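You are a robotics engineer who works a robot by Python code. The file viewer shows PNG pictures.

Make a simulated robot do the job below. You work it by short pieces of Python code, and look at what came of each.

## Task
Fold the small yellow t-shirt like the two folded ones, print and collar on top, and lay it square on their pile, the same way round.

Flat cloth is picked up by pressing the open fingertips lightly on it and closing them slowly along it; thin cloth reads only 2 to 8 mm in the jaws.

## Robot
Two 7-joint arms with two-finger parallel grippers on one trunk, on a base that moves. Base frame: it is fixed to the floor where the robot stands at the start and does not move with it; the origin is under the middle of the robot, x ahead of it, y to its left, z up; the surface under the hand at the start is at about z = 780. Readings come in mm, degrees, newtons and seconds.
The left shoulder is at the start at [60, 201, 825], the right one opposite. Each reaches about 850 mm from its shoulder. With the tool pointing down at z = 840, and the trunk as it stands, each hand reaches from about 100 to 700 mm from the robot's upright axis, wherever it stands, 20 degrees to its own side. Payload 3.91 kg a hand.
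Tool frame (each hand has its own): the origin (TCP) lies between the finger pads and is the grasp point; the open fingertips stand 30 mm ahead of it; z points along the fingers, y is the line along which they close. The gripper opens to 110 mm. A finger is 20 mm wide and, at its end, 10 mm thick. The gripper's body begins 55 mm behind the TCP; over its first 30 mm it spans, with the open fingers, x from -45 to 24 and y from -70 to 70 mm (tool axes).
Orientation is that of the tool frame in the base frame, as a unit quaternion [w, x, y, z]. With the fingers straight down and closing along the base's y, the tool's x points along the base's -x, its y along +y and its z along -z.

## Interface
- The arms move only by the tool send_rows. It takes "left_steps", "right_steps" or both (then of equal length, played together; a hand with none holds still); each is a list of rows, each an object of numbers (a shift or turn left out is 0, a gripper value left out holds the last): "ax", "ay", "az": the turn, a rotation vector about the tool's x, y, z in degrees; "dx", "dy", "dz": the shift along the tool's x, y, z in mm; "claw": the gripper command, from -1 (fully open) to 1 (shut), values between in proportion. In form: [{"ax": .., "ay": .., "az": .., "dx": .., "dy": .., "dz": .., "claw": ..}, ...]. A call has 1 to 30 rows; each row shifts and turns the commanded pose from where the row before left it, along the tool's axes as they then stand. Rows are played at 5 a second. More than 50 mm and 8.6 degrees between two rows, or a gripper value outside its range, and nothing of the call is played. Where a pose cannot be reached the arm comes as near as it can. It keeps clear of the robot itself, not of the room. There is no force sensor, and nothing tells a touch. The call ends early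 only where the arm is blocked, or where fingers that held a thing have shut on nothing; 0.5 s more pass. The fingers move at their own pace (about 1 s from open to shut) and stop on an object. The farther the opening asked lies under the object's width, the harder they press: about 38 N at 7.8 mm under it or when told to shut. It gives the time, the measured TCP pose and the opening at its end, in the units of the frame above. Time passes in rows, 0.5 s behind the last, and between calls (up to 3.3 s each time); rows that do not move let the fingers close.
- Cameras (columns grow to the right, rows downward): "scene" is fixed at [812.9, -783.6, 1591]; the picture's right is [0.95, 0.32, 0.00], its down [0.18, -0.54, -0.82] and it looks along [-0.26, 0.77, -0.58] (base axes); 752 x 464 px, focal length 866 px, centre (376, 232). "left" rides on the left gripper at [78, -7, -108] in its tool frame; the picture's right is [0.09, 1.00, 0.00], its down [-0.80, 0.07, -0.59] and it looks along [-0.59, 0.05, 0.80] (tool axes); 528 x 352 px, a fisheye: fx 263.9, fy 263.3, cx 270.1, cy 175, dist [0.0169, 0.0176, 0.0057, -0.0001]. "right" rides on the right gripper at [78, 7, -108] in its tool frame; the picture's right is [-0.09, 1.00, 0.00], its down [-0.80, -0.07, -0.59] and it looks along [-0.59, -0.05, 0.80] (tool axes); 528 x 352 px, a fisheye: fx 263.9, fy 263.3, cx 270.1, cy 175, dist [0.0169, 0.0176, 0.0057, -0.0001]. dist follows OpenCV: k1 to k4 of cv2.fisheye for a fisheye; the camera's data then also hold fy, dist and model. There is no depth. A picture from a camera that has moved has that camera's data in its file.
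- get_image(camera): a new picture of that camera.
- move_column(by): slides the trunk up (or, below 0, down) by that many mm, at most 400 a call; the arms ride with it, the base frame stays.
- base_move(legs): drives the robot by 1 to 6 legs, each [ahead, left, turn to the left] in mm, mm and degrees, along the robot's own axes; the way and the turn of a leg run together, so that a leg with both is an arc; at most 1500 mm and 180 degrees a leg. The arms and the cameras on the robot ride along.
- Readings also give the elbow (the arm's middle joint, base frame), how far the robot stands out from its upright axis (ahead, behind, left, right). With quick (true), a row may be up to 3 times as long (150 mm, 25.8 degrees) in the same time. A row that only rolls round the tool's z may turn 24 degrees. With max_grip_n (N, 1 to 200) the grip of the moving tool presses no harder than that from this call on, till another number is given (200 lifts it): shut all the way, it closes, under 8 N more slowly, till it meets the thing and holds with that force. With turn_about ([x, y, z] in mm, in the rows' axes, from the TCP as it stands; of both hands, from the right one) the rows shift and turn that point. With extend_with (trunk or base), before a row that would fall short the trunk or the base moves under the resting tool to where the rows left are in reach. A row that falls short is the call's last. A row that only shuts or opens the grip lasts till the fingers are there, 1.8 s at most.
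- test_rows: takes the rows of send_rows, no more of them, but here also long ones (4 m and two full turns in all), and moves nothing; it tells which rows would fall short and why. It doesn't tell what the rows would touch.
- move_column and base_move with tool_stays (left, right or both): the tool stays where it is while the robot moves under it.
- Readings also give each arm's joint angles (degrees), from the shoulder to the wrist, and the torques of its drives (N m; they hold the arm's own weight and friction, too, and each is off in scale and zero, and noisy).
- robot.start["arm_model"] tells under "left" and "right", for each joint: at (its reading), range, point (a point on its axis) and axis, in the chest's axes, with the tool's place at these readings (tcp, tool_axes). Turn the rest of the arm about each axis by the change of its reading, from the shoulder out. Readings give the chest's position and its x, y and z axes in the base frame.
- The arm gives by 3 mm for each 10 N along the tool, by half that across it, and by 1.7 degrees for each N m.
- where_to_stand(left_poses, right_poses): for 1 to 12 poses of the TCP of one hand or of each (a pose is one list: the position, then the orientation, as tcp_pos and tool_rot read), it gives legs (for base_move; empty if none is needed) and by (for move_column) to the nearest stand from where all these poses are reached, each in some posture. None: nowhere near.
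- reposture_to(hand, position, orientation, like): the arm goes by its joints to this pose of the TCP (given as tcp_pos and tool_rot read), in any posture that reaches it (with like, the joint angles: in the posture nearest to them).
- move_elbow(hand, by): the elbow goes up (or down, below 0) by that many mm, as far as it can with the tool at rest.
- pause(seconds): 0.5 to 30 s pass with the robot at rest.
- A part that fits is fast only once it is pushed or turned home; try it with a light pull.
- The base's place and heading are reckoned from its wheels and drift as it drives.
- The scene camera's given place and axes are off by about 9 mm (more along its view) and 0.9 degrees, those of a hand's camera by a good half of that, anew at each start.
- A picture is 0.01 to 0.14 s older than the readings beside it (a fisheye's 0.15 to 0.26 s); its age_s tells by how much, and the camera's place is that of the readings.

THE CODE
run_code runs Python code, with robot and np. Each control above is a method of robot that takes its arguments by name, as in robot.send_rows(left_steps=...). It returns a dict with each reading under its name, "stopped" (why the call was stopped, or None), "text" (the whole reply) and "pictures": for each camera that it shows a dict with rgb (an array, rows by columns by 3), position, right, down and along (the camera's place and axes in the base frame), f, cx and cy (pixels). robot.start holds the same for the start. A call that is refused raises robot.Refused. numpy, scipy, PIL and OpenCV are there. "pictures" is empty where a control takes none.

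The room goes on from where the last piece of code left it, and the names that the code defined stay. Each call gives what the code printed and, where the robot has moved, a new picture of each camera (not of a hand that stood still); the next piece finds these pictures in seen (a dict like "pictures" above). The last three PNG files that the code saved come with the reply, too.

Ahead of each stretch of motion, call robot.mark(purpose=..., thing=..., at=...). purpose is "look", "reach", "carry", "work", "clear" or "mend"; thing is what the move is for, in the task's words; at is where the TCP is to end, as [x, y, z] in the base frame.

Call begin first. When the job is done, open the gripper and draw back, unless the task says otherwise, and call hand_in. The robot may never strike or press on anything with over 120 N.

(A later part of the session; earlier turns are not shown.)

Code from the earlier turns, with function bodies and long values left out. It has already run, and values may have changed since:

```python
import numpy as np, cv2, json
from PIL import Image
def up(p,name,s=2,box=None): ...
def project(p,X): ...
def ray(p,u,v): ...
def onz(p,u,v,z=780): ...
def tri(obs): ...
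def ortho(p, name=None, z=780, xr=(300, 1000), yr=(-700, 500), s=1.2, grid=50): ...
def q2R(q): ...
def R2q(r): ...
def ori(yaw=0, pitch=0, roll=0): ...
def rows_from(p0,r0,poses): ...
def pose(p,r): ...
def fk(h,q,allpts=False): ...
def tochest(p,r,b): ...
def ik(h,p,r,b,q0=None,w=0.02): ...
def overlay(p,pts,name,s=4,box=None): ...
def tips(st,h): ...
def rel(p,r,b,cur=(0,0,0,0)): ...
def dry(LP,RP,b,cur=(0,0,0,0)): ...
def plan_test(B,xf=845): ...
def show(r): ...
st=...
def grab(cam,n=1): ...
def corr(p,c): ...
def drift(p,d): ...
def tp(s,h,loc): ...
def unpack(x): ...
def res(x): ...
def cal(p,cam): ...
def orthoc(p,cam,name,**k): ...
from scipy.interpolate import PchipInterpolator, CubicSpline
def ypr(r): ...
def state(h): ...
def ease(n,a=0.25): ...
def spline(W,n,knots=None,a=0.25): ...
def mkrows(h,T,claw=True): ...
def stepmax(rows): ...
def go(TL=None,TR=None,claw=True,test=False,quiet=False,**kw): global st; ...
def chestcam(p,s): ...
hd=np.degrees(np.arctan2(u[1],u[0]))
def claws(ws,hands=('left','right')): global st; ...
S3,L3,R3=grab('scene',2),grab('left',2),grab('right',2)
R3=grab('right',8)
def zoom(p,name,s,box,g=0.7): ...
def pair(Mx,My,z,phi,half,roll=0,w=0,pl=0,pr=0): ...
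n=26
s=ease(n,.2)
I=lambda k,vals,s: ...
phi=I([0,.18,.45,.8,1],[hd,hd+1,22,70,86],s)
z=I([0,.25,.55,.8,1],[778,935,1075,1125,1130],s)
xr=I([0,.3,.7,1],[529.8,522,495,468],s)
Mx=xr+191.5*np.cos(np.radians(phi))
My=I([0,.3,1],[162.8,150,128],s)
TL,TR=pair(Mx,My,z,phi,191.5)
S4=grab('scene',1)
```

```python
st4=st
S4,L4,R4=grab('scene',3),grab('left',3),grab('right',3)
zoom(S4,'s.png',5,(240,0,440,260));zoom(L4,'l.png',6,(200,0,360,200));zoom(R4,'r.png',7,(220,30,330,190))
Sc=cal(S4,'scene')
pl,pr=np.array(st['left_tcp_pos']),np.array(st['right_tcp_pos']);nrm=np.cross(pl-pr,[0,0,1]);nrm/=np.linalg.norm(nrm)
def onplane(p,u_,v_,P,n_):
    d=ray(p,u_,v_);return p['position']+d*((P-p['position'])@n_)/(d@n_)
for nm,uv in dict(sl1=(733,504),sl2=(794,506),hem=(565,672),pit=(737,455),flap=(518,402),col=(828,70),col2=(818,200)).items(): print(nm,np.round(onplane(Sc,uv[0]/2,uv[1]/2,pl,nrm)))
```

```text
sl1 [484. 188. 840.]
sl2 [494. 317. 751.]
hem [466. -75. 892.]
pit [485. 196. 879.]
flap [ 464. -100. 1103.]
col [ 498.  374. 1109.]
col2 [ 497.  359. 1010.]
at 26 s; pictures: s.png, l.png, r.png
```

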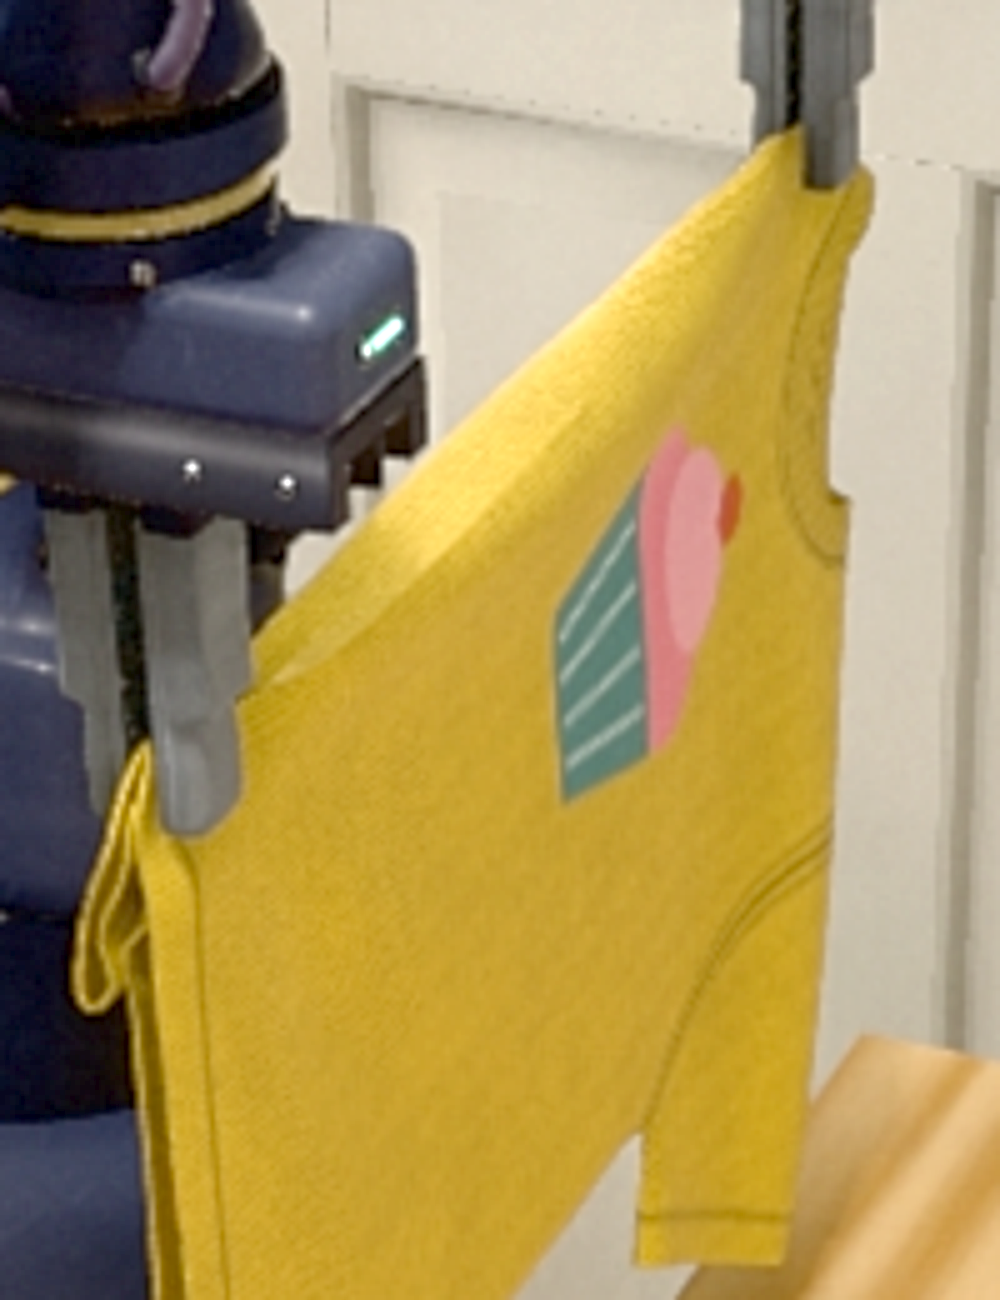

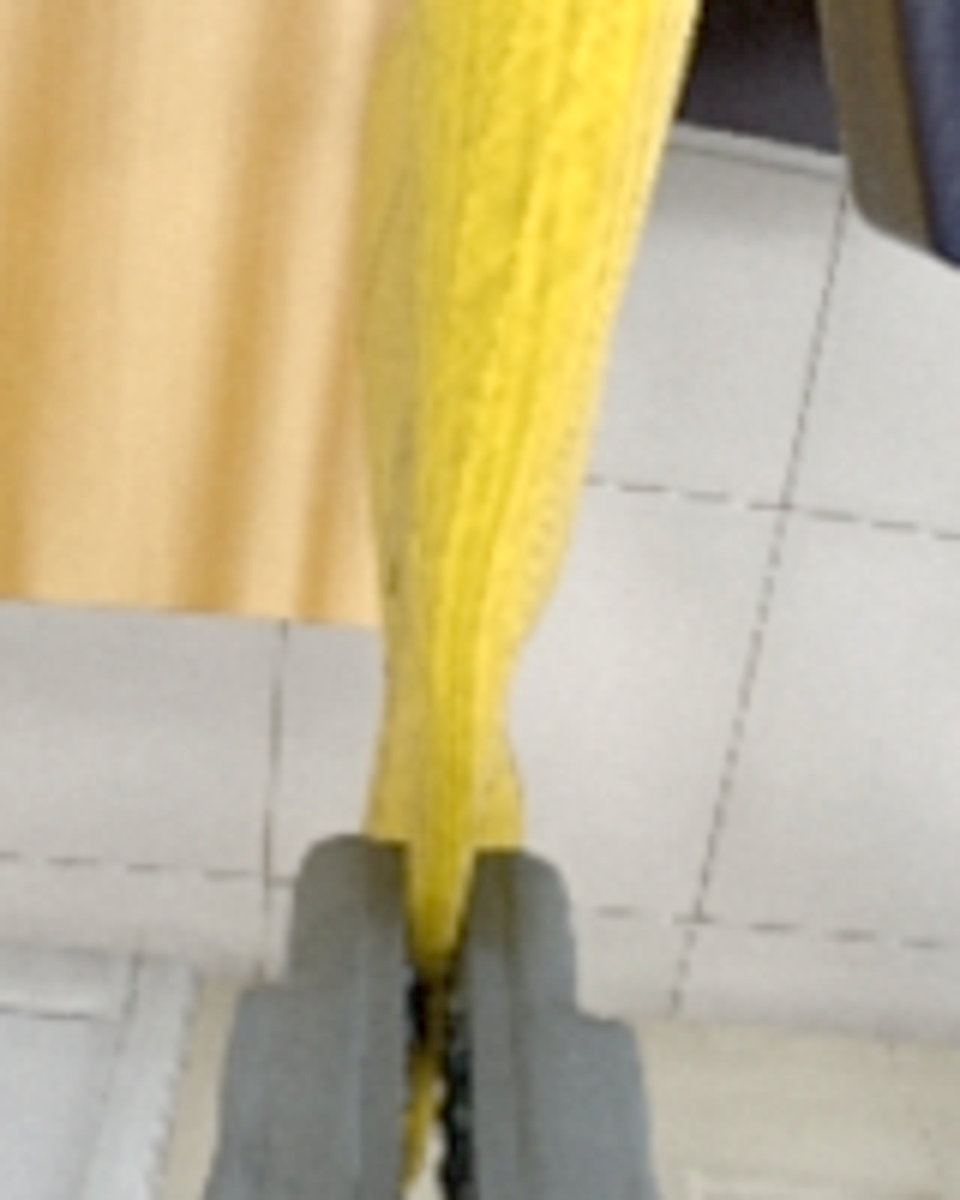

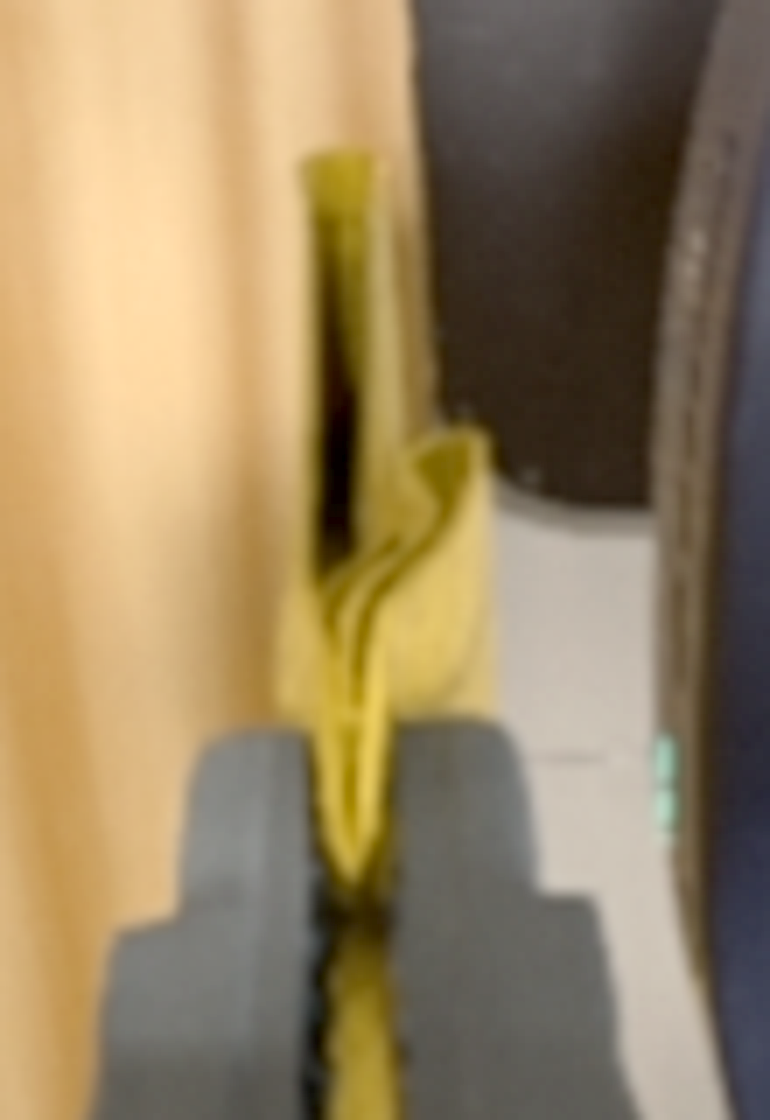

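```python
W=np.array([[481.4,128,1130,0],[488,127,1107,0],[530,125,1080,0],[620,120,1005,-3],[720,115,905,-9],[790,112,830,-14],[832,110,791,-17]],float)
T=spline(W,20,a=.2)
TL,TR=pair(T[:,0],T[:,1],T[:,2],86,191.5,roll=T[:,3])
robot.mark(purpose='work',thing='small yellow t-shirt: lay it print down with the first side folded in',at=[float(a) for a in TL[-1][:3]])
go(TL,TR,claw=False)
S5=grab('scene',2);up(S5,'s.png',3,(260,150,752,464))
```

```text
{'left_steps': (20, (np.float64(31.5), np.float64(1.5))), 'right_steps': (20, (np.float64(31.5), np.float64(1.5)))}
left err [-0.3  0.7  0.5] ang [0.3 0.  0.3]
right err [-1.2  0.   1. ] ang [ 0.1 -0.  -0. ]
None t 30.3
left [853.8, 301.1, 820.2] [-0.099, -0.677, 0.722, 0.106] w 3.6 q [6.1, 71.6, -15.3, 42.6, -7.6, 79.1, 84.6] tq [-7.93, -18.99, 0.13, -8.0, 0.0, 0.63, -0.03] el [632.0, 287.0, 1162.0]
right [826.2, -81.6, 820.7] [-0.101, -0.675, 0.723, 0.108] w 5.2 q [-7.2, 82.5, 7.8, 34.1, -24.3, 85.3, -72.5] tq [-7.98, -19.7, 1.61, -4.8, -0.05, 0.33, 0.06] el [600.0, -160.0, 1129.0]
base [225.9, 58.5, -5.8] chest [231.1, 56.5, 1073.2] [730.0, 290.0, 350.0, 290.0]
at 30 s; pictures: scene, right, left, s.png
```

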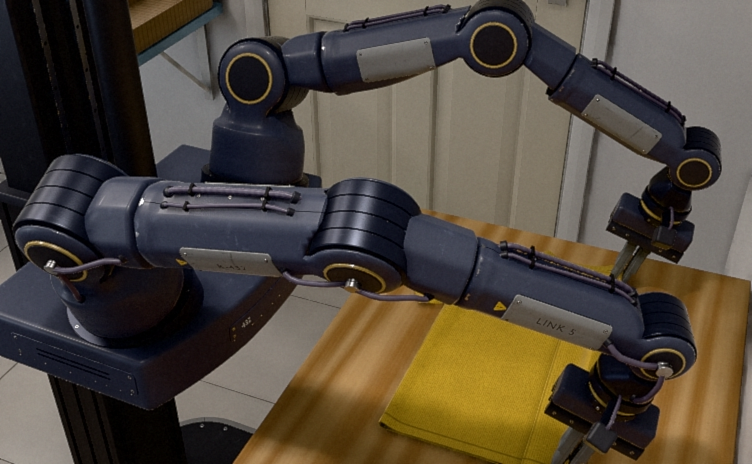

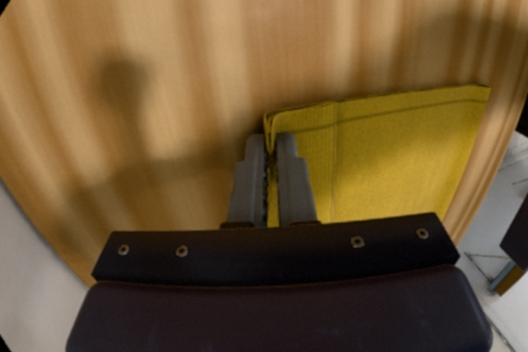

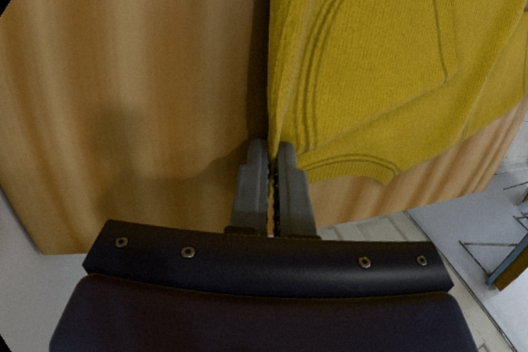

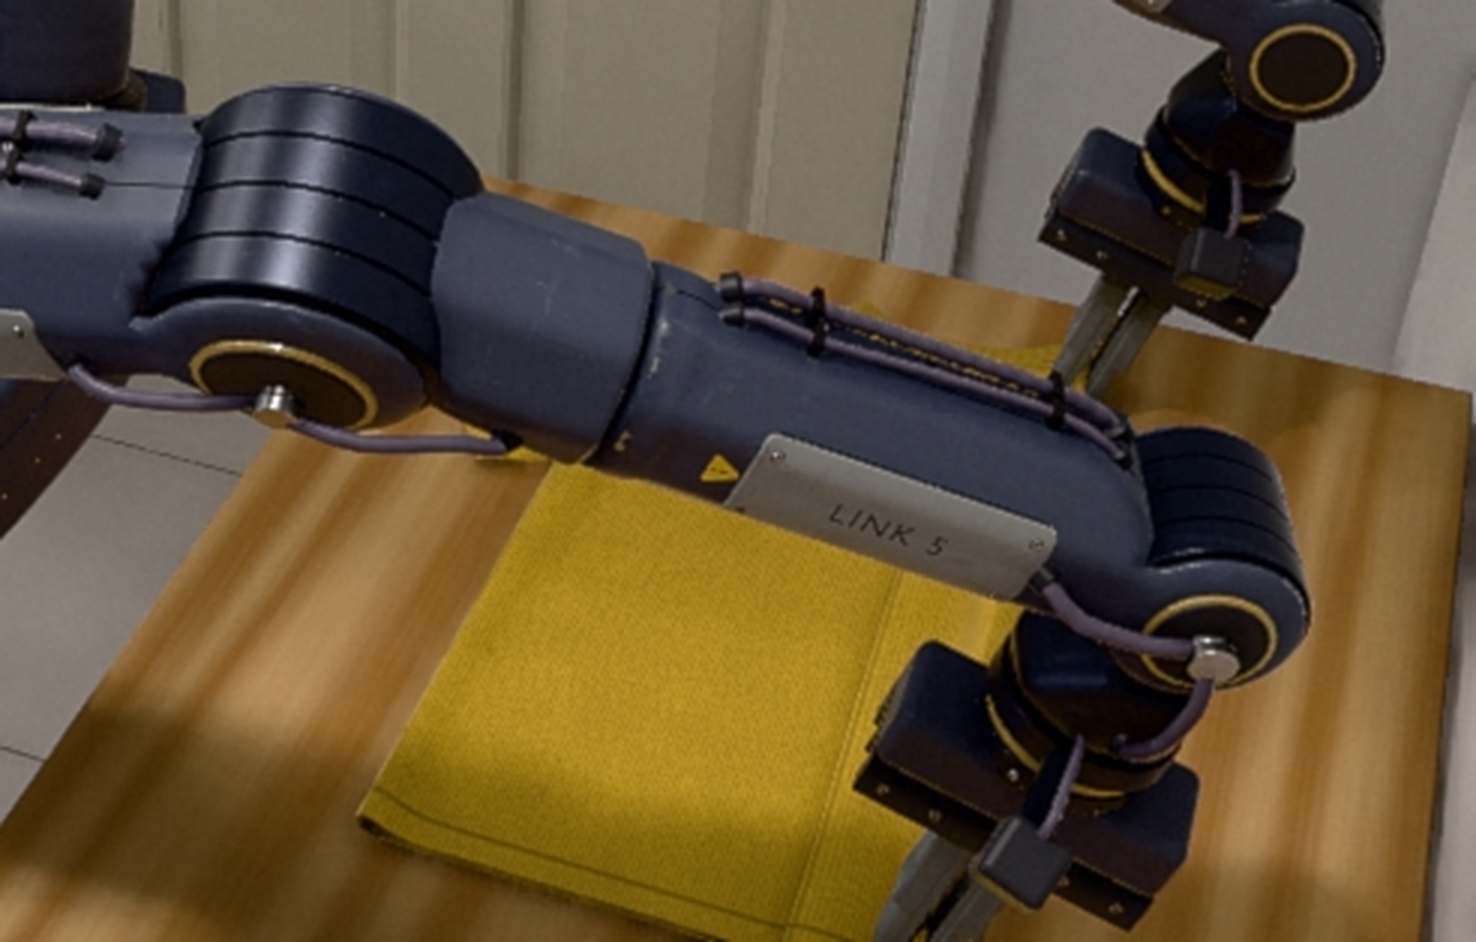

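```python
robot.mark(purpose='clear',thing='small yellow t-shirt: let go of the first fold',at=[870,300,870])
W=np.array([[832,110,791,-17,24],[840,109.5,791,-15,24],[852,108.6,794,-12,24],[863,108,806,-8,26],[866,108,828,-5,30],[858,108,856,-2,34]],float)
TL,TR=pair(W[:,0],W[:,1],W[:,2],86,191.5,roll=W[:,3],w=W[:,4])
TL2=spline([TL[-1],[820,292,930,86,0,0,40],[660,255,965,86,0,0,44]],9,a=.01)
TR2=spline([TR[-1],[795,-84,930,86,0,0,40],[660,-80,965,86,0,0,44]],9,a=.01)
# ease out at the end
def tail(W,n):
    W=np.array(W,float);d=np.linalg.norm(np.diff(W[:,:3],axis=0),axis=1)+1e-3;k=np.r_[0,np.cumsum(d)]/d.sum()
    t=(np.arange(n)+.5)/n;v=np.minimum(1,(1-t)/.35);s=np.cumsum(v);return PchipInterpolator(k,W)(s/s[-1])
TL2=tail([TL[-1],[830,292,935,86,0,0,40],[660,255,965,86,0,0,44]],9)
TR2=tail([TR[-1],[805,-84,935,86,0,0,40],[660,-80,965,86,0,0,44]],9)
go(np.vstack([TL,TL2]),np.vstack([TR,TR2]))
st6=st
S6,L6,R6=grab('scene',3),grab('left',3),grab('right',3)
orthoc(S6,'scene','a.png',z=784,xr=(440,940),yr=(-200,420),s=1.8)
orthoc(L6,'left','b.png',z=784,xr=(440,940),yr=(-200,420),s=1.8)
orthoc(R6,'right','c.png',z=784,xr=(440,940),yr=(-200,420),s=1.8)
```

```text
{'left_steps': (15, (np.float64(35.5), np.float64(4.0))), 'right_steps': (15, (np.float64(31.1), np.float64(4.0)))}
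left err [-0.8 -0.1  0.6] ang [-0.1 -0.2  0. ]
right err [-0.7 -0.3  0.9] ang [ 0.   0.1 -0.1]
None t 34.1
left [659.2, 254.9, 965.6] [-0.001, -0.681, 0.732, -0.001] w 44.7 q [-16.9, 21.6, -21.4, 112.3, -16.5, 47.5, 99.9] tq [-3.76, -8.47, 1.83, -6.92, 0.2, 0.12, -0.07] el [434.0, 312.0, 1382.0]
right [659.3, -80.3, 965.9] [0.0, -0.682, 0.731, 0.001] w 44.5 q [-13.3, 34.3, 8.4, 102.2, -29.1, 54.8, -52.0] tq [-4.6, -11.01, 2.89, -5.07, 0.11, 0.18, -0.03] el [446.0, -223.0, 1351.0]
base [225.9, 58.5, -5.8] chest [229.7, 56.4, 1073.9] [500.0, 290.0, 330.0, 320.0]
at 34 s; pictures: scene, right, left, a.png, b.png, c.png
```

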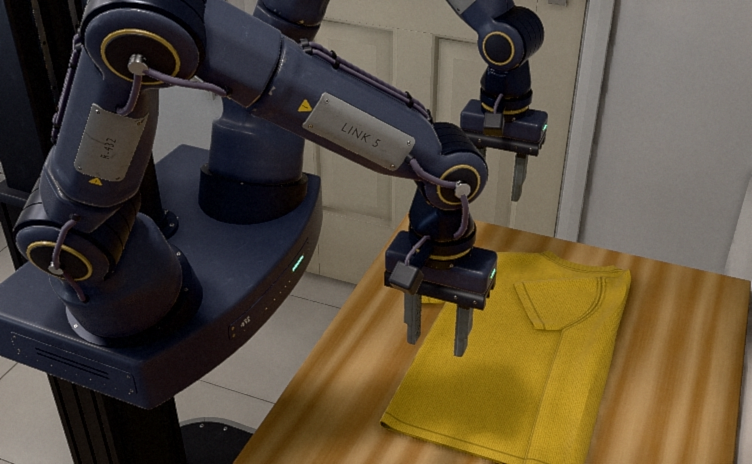

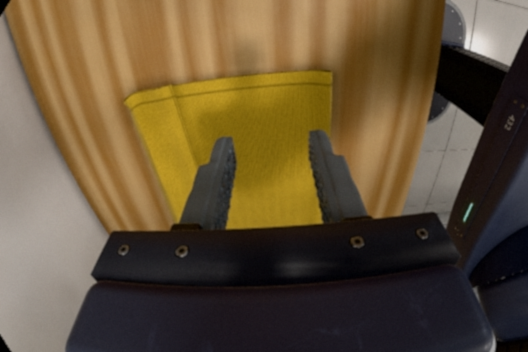

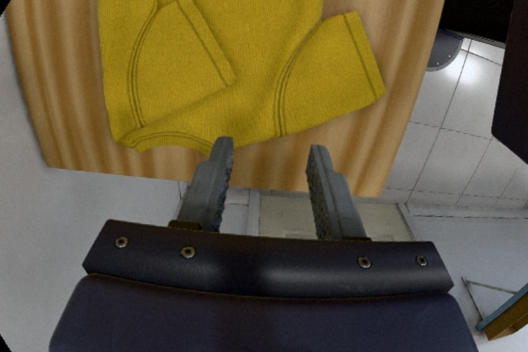

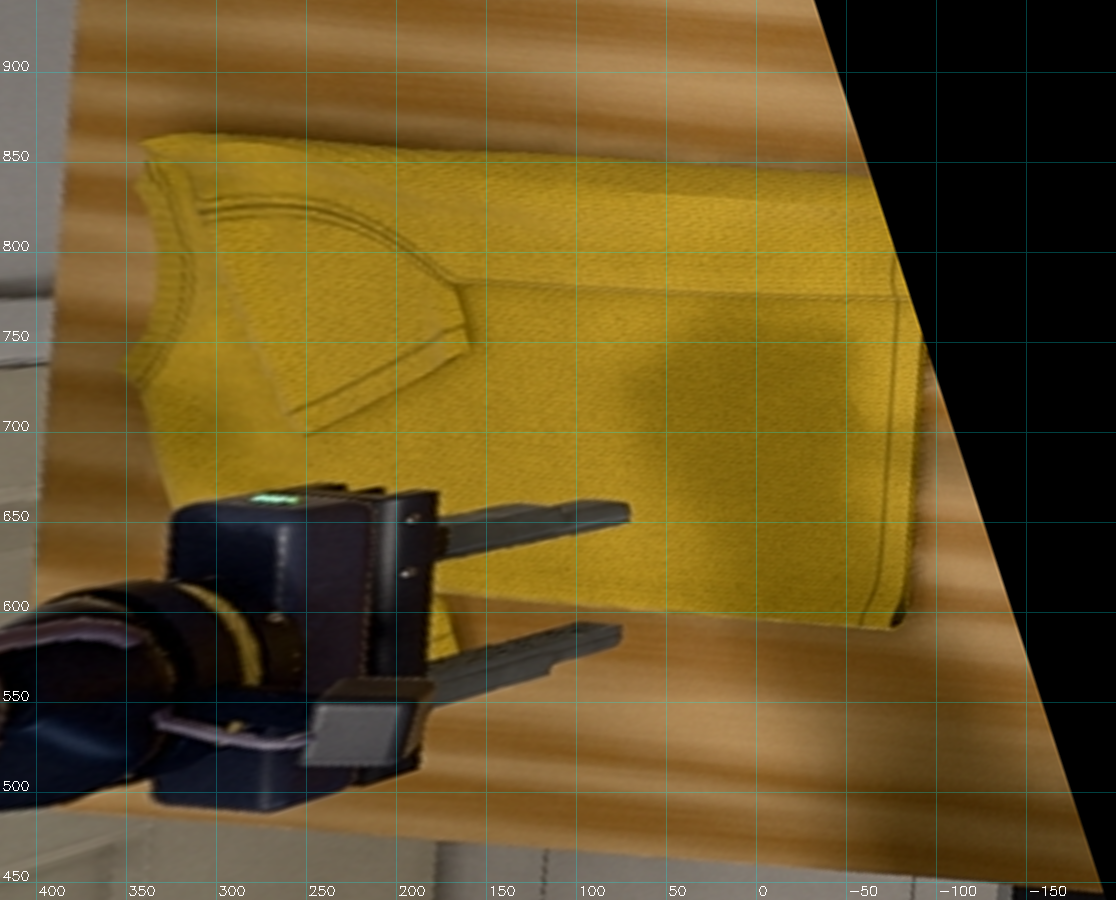

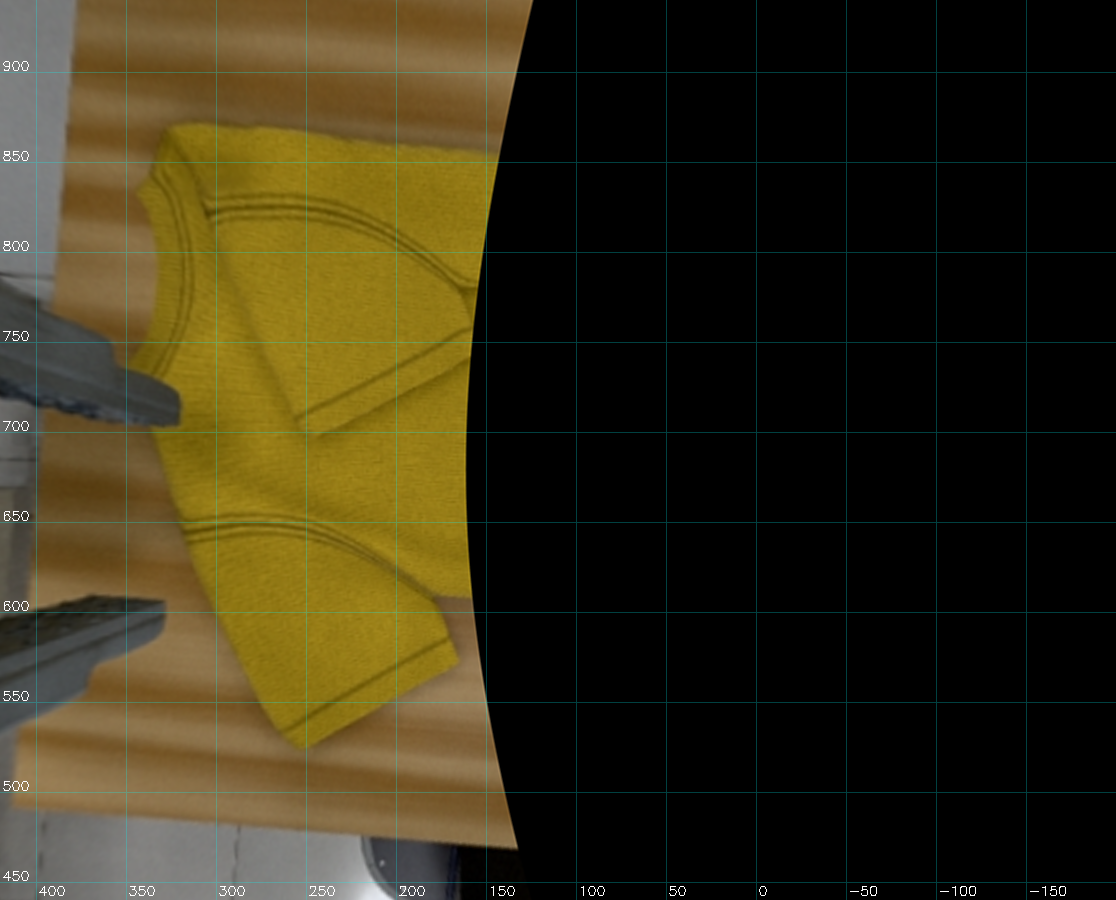

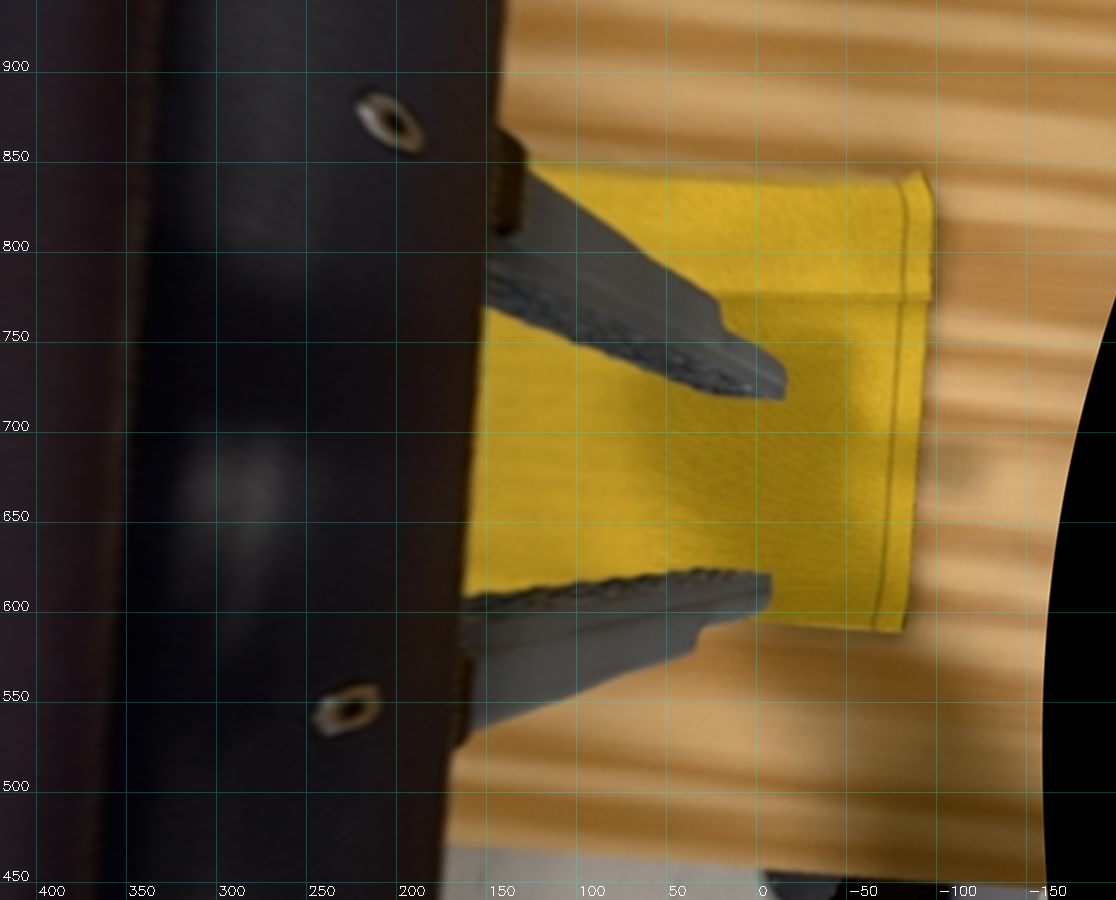

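```python
PH=85.8;eu=np.array([np.cos(np.radians(PH)),np.sin(np.radians(PH))]);en=np.array([eu[1],-eu[0]])  # eu to the collar, en away from the robot
gL=np.array([554.,237.]);gR=np.array([614.,-63.])
robot.mark(purpose='reach',thing='small yellow t-shirt, near sleeve and hem corner',at=[554,237,809])
TL=spline([state('left'),[585,243,900,PH,0,0,38],[*gL,835,PH,0,0,37],[*gL,815,PH,0,0,37]],10)
TR=spline([state('right'),[628,-68,900,PH,0,0,38],[*gR,835,PH,0,0,37],[*gR,815,PH,0,0,37]],10)
TL=np.vstack([TL,[[*gL,811,PH,0,0,37],[*gL,808.3,PH,0,0,37]]]);TR=np.vstack([TR,[[*gR,811,PH,0,0,37],[*gR,808.3,PH,0,0,37]]])
go(TL,TR)
S7,L7,R7=grab('scene',2),grab('left',2),grab('right',2)
zoom(L7,'l.png',4,(100,20,450,260));zoom(R7,'r.png',4,(100,20,450,260))
orthoc(S7,'scene','a.png',z=784,xr=(440,940),yr=(-200,420),s=1.8)
```

```text
{'left_steps': (12, (np.float64(26.6), np.float64(0.1))), 'right_steps': (12, (np.float64(21.3), np.float64(0.1)))}
left err [-0.4 -0.2  4. ] ang [0.2 0.1 0.1]
right err [-0.5 -0.5  3.7] ang [0.1 0.1 0.2]
None t 37.4
left [553.6, 236.8, 812.3] [0.001, -0.682, 0.731, 0.0] w 37.7 q [-17.2, 43.3, -27.0, 134.8, -27.3, 4.4, 116.1] tq [-3.1, -6.36, 0.7, -0.22, 0.13, -0.27, 0.0] el [530.0, 248.0, 1329.0]
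right [613.5, -63.5, 812.0] [0.002, -0.681, 0.732, -0.001] w 37.2 q [-18.0, 52.2, -2.6, 113.0, -41.9, 26.2, -35.9] tq [-4.37, -10.0, 1.38, -1.8, 0.07, 0.11, -0.03] el [520.0, -170.0, 1297.0]
base [225.9, 58.5, -5.8] chest [229.0, 56.4, 1074.0] [450.0, 290.0, 290.0, 290.0]
at 37 s; pictures: scene, right, left, l.png, r.png, a.png
```

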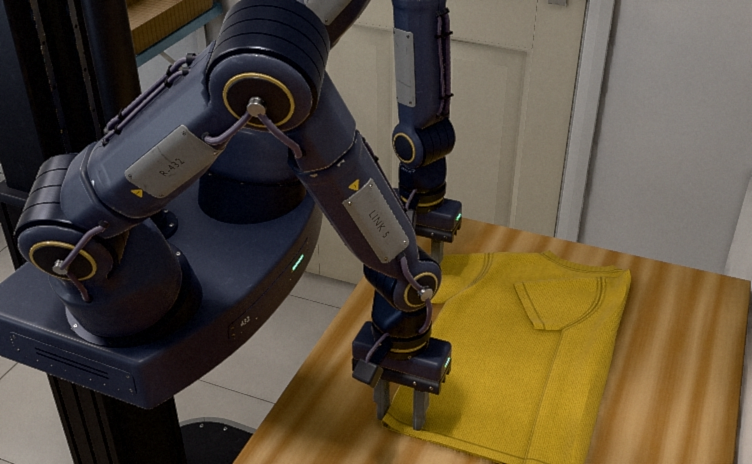

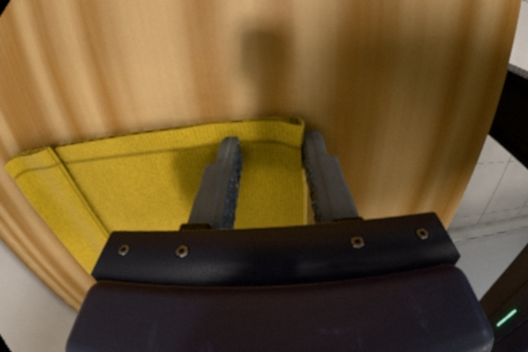

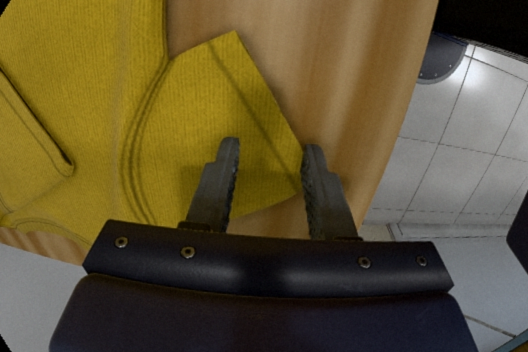

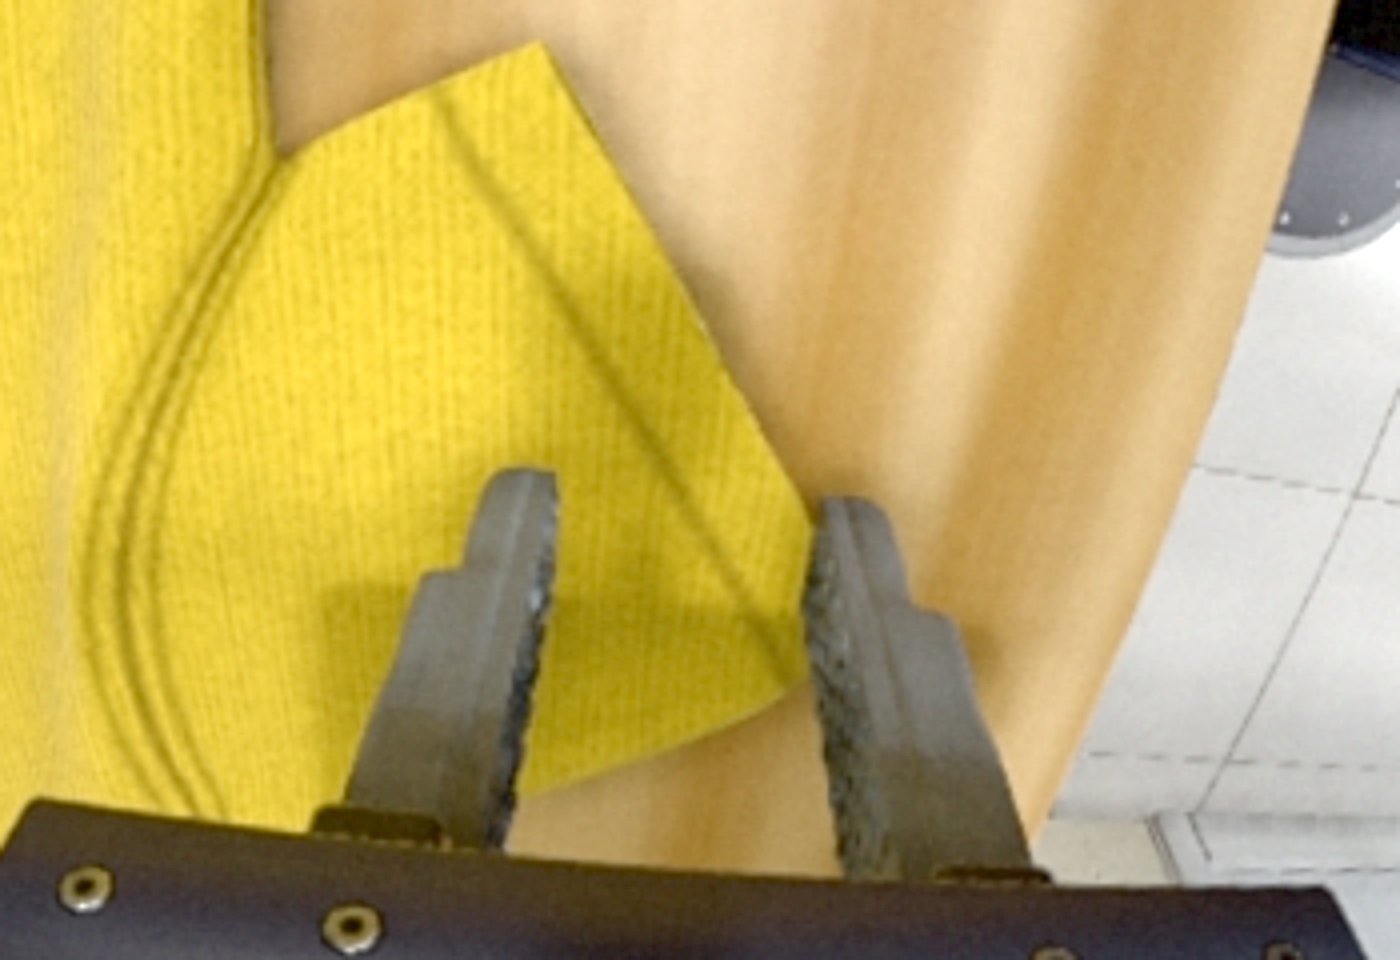

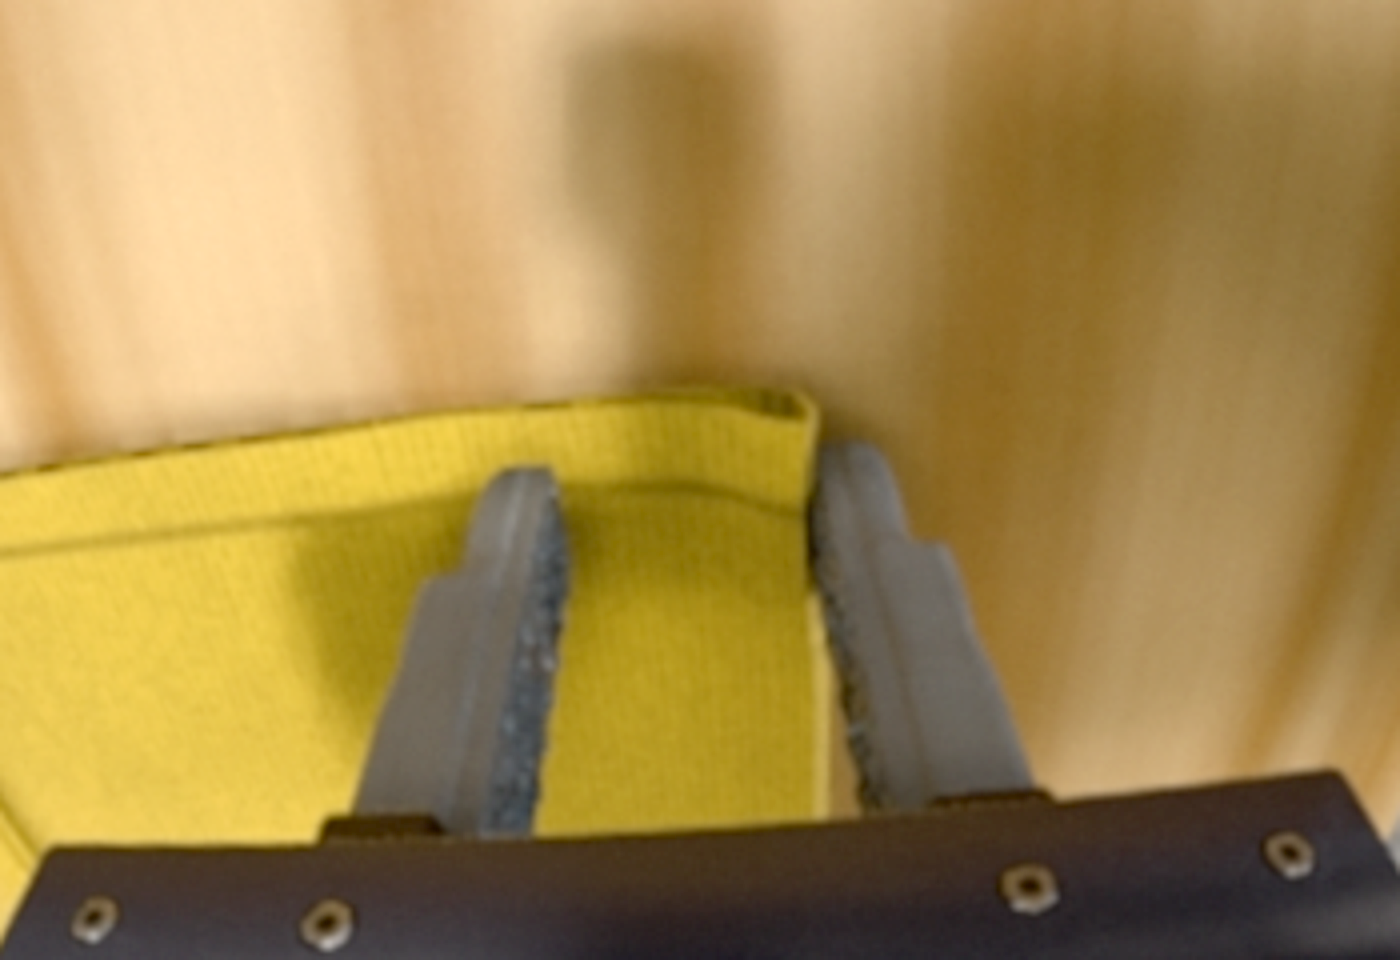

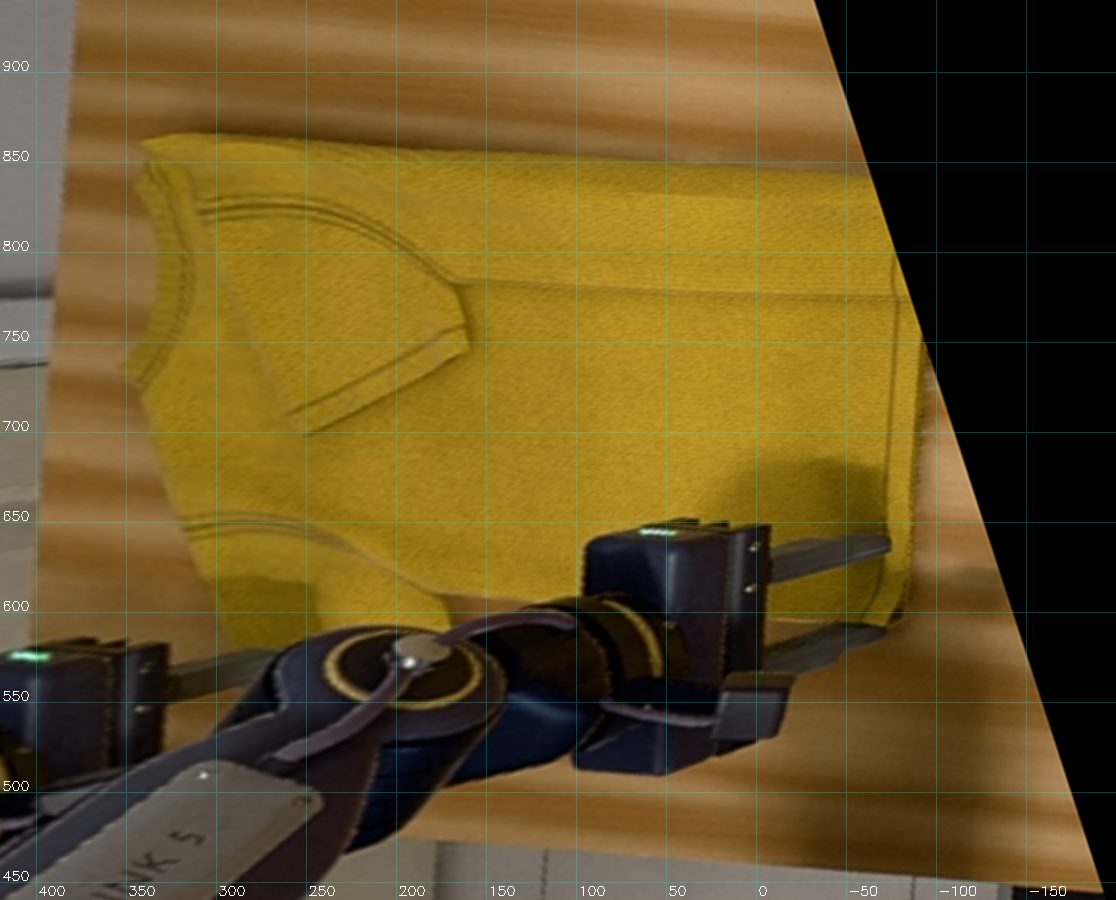

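```python
claws([29,22,15,0,0])
S8,L8,R8=grab('scene',2),grab('left',2),grab('right',2)
zoom(L8,'l.png',4,(100,20,450,260));zoom(R8,'r.png',6,(160,70,380,230))
orthoc(S8,'scene','a.png',z=784,xr=(440,940),yr=(-200,420),s=1.8)
```

```text
None t 44.0
left [553.4, 236.6, 812.3] [-0.001, -0.683, 0.731, -0.001] w 3.1 q [-16.8, 43.1, -26.6, 134.8, -27.2, 4.6, 115.9] tq [-3.24, -6.93, 0.16, -0.51, 0.06, -0.07, -0.08] el [530.0, 250.0, 1329.0]
right [614.2, -62.9, 812.2] [0.002, -0.681, 0.733, -0.001] w 5.2 q [-17.8, 52.3, -2.4, 112.8, -41.7, 26.6, -36.1] tq [-4.61, -9.69, 1.35, -1.06, 0.14, 0.31, 0.03] el [521.0, -170.0, 1296.0]
base [225.9, 58.5, -5.8] chest [229.2, 56.3, 1074.0] [450.0, 290.0, 290.0, 290.0]
at 44 s; pictures: scene, right, left, l.png, r.png, a.png
```

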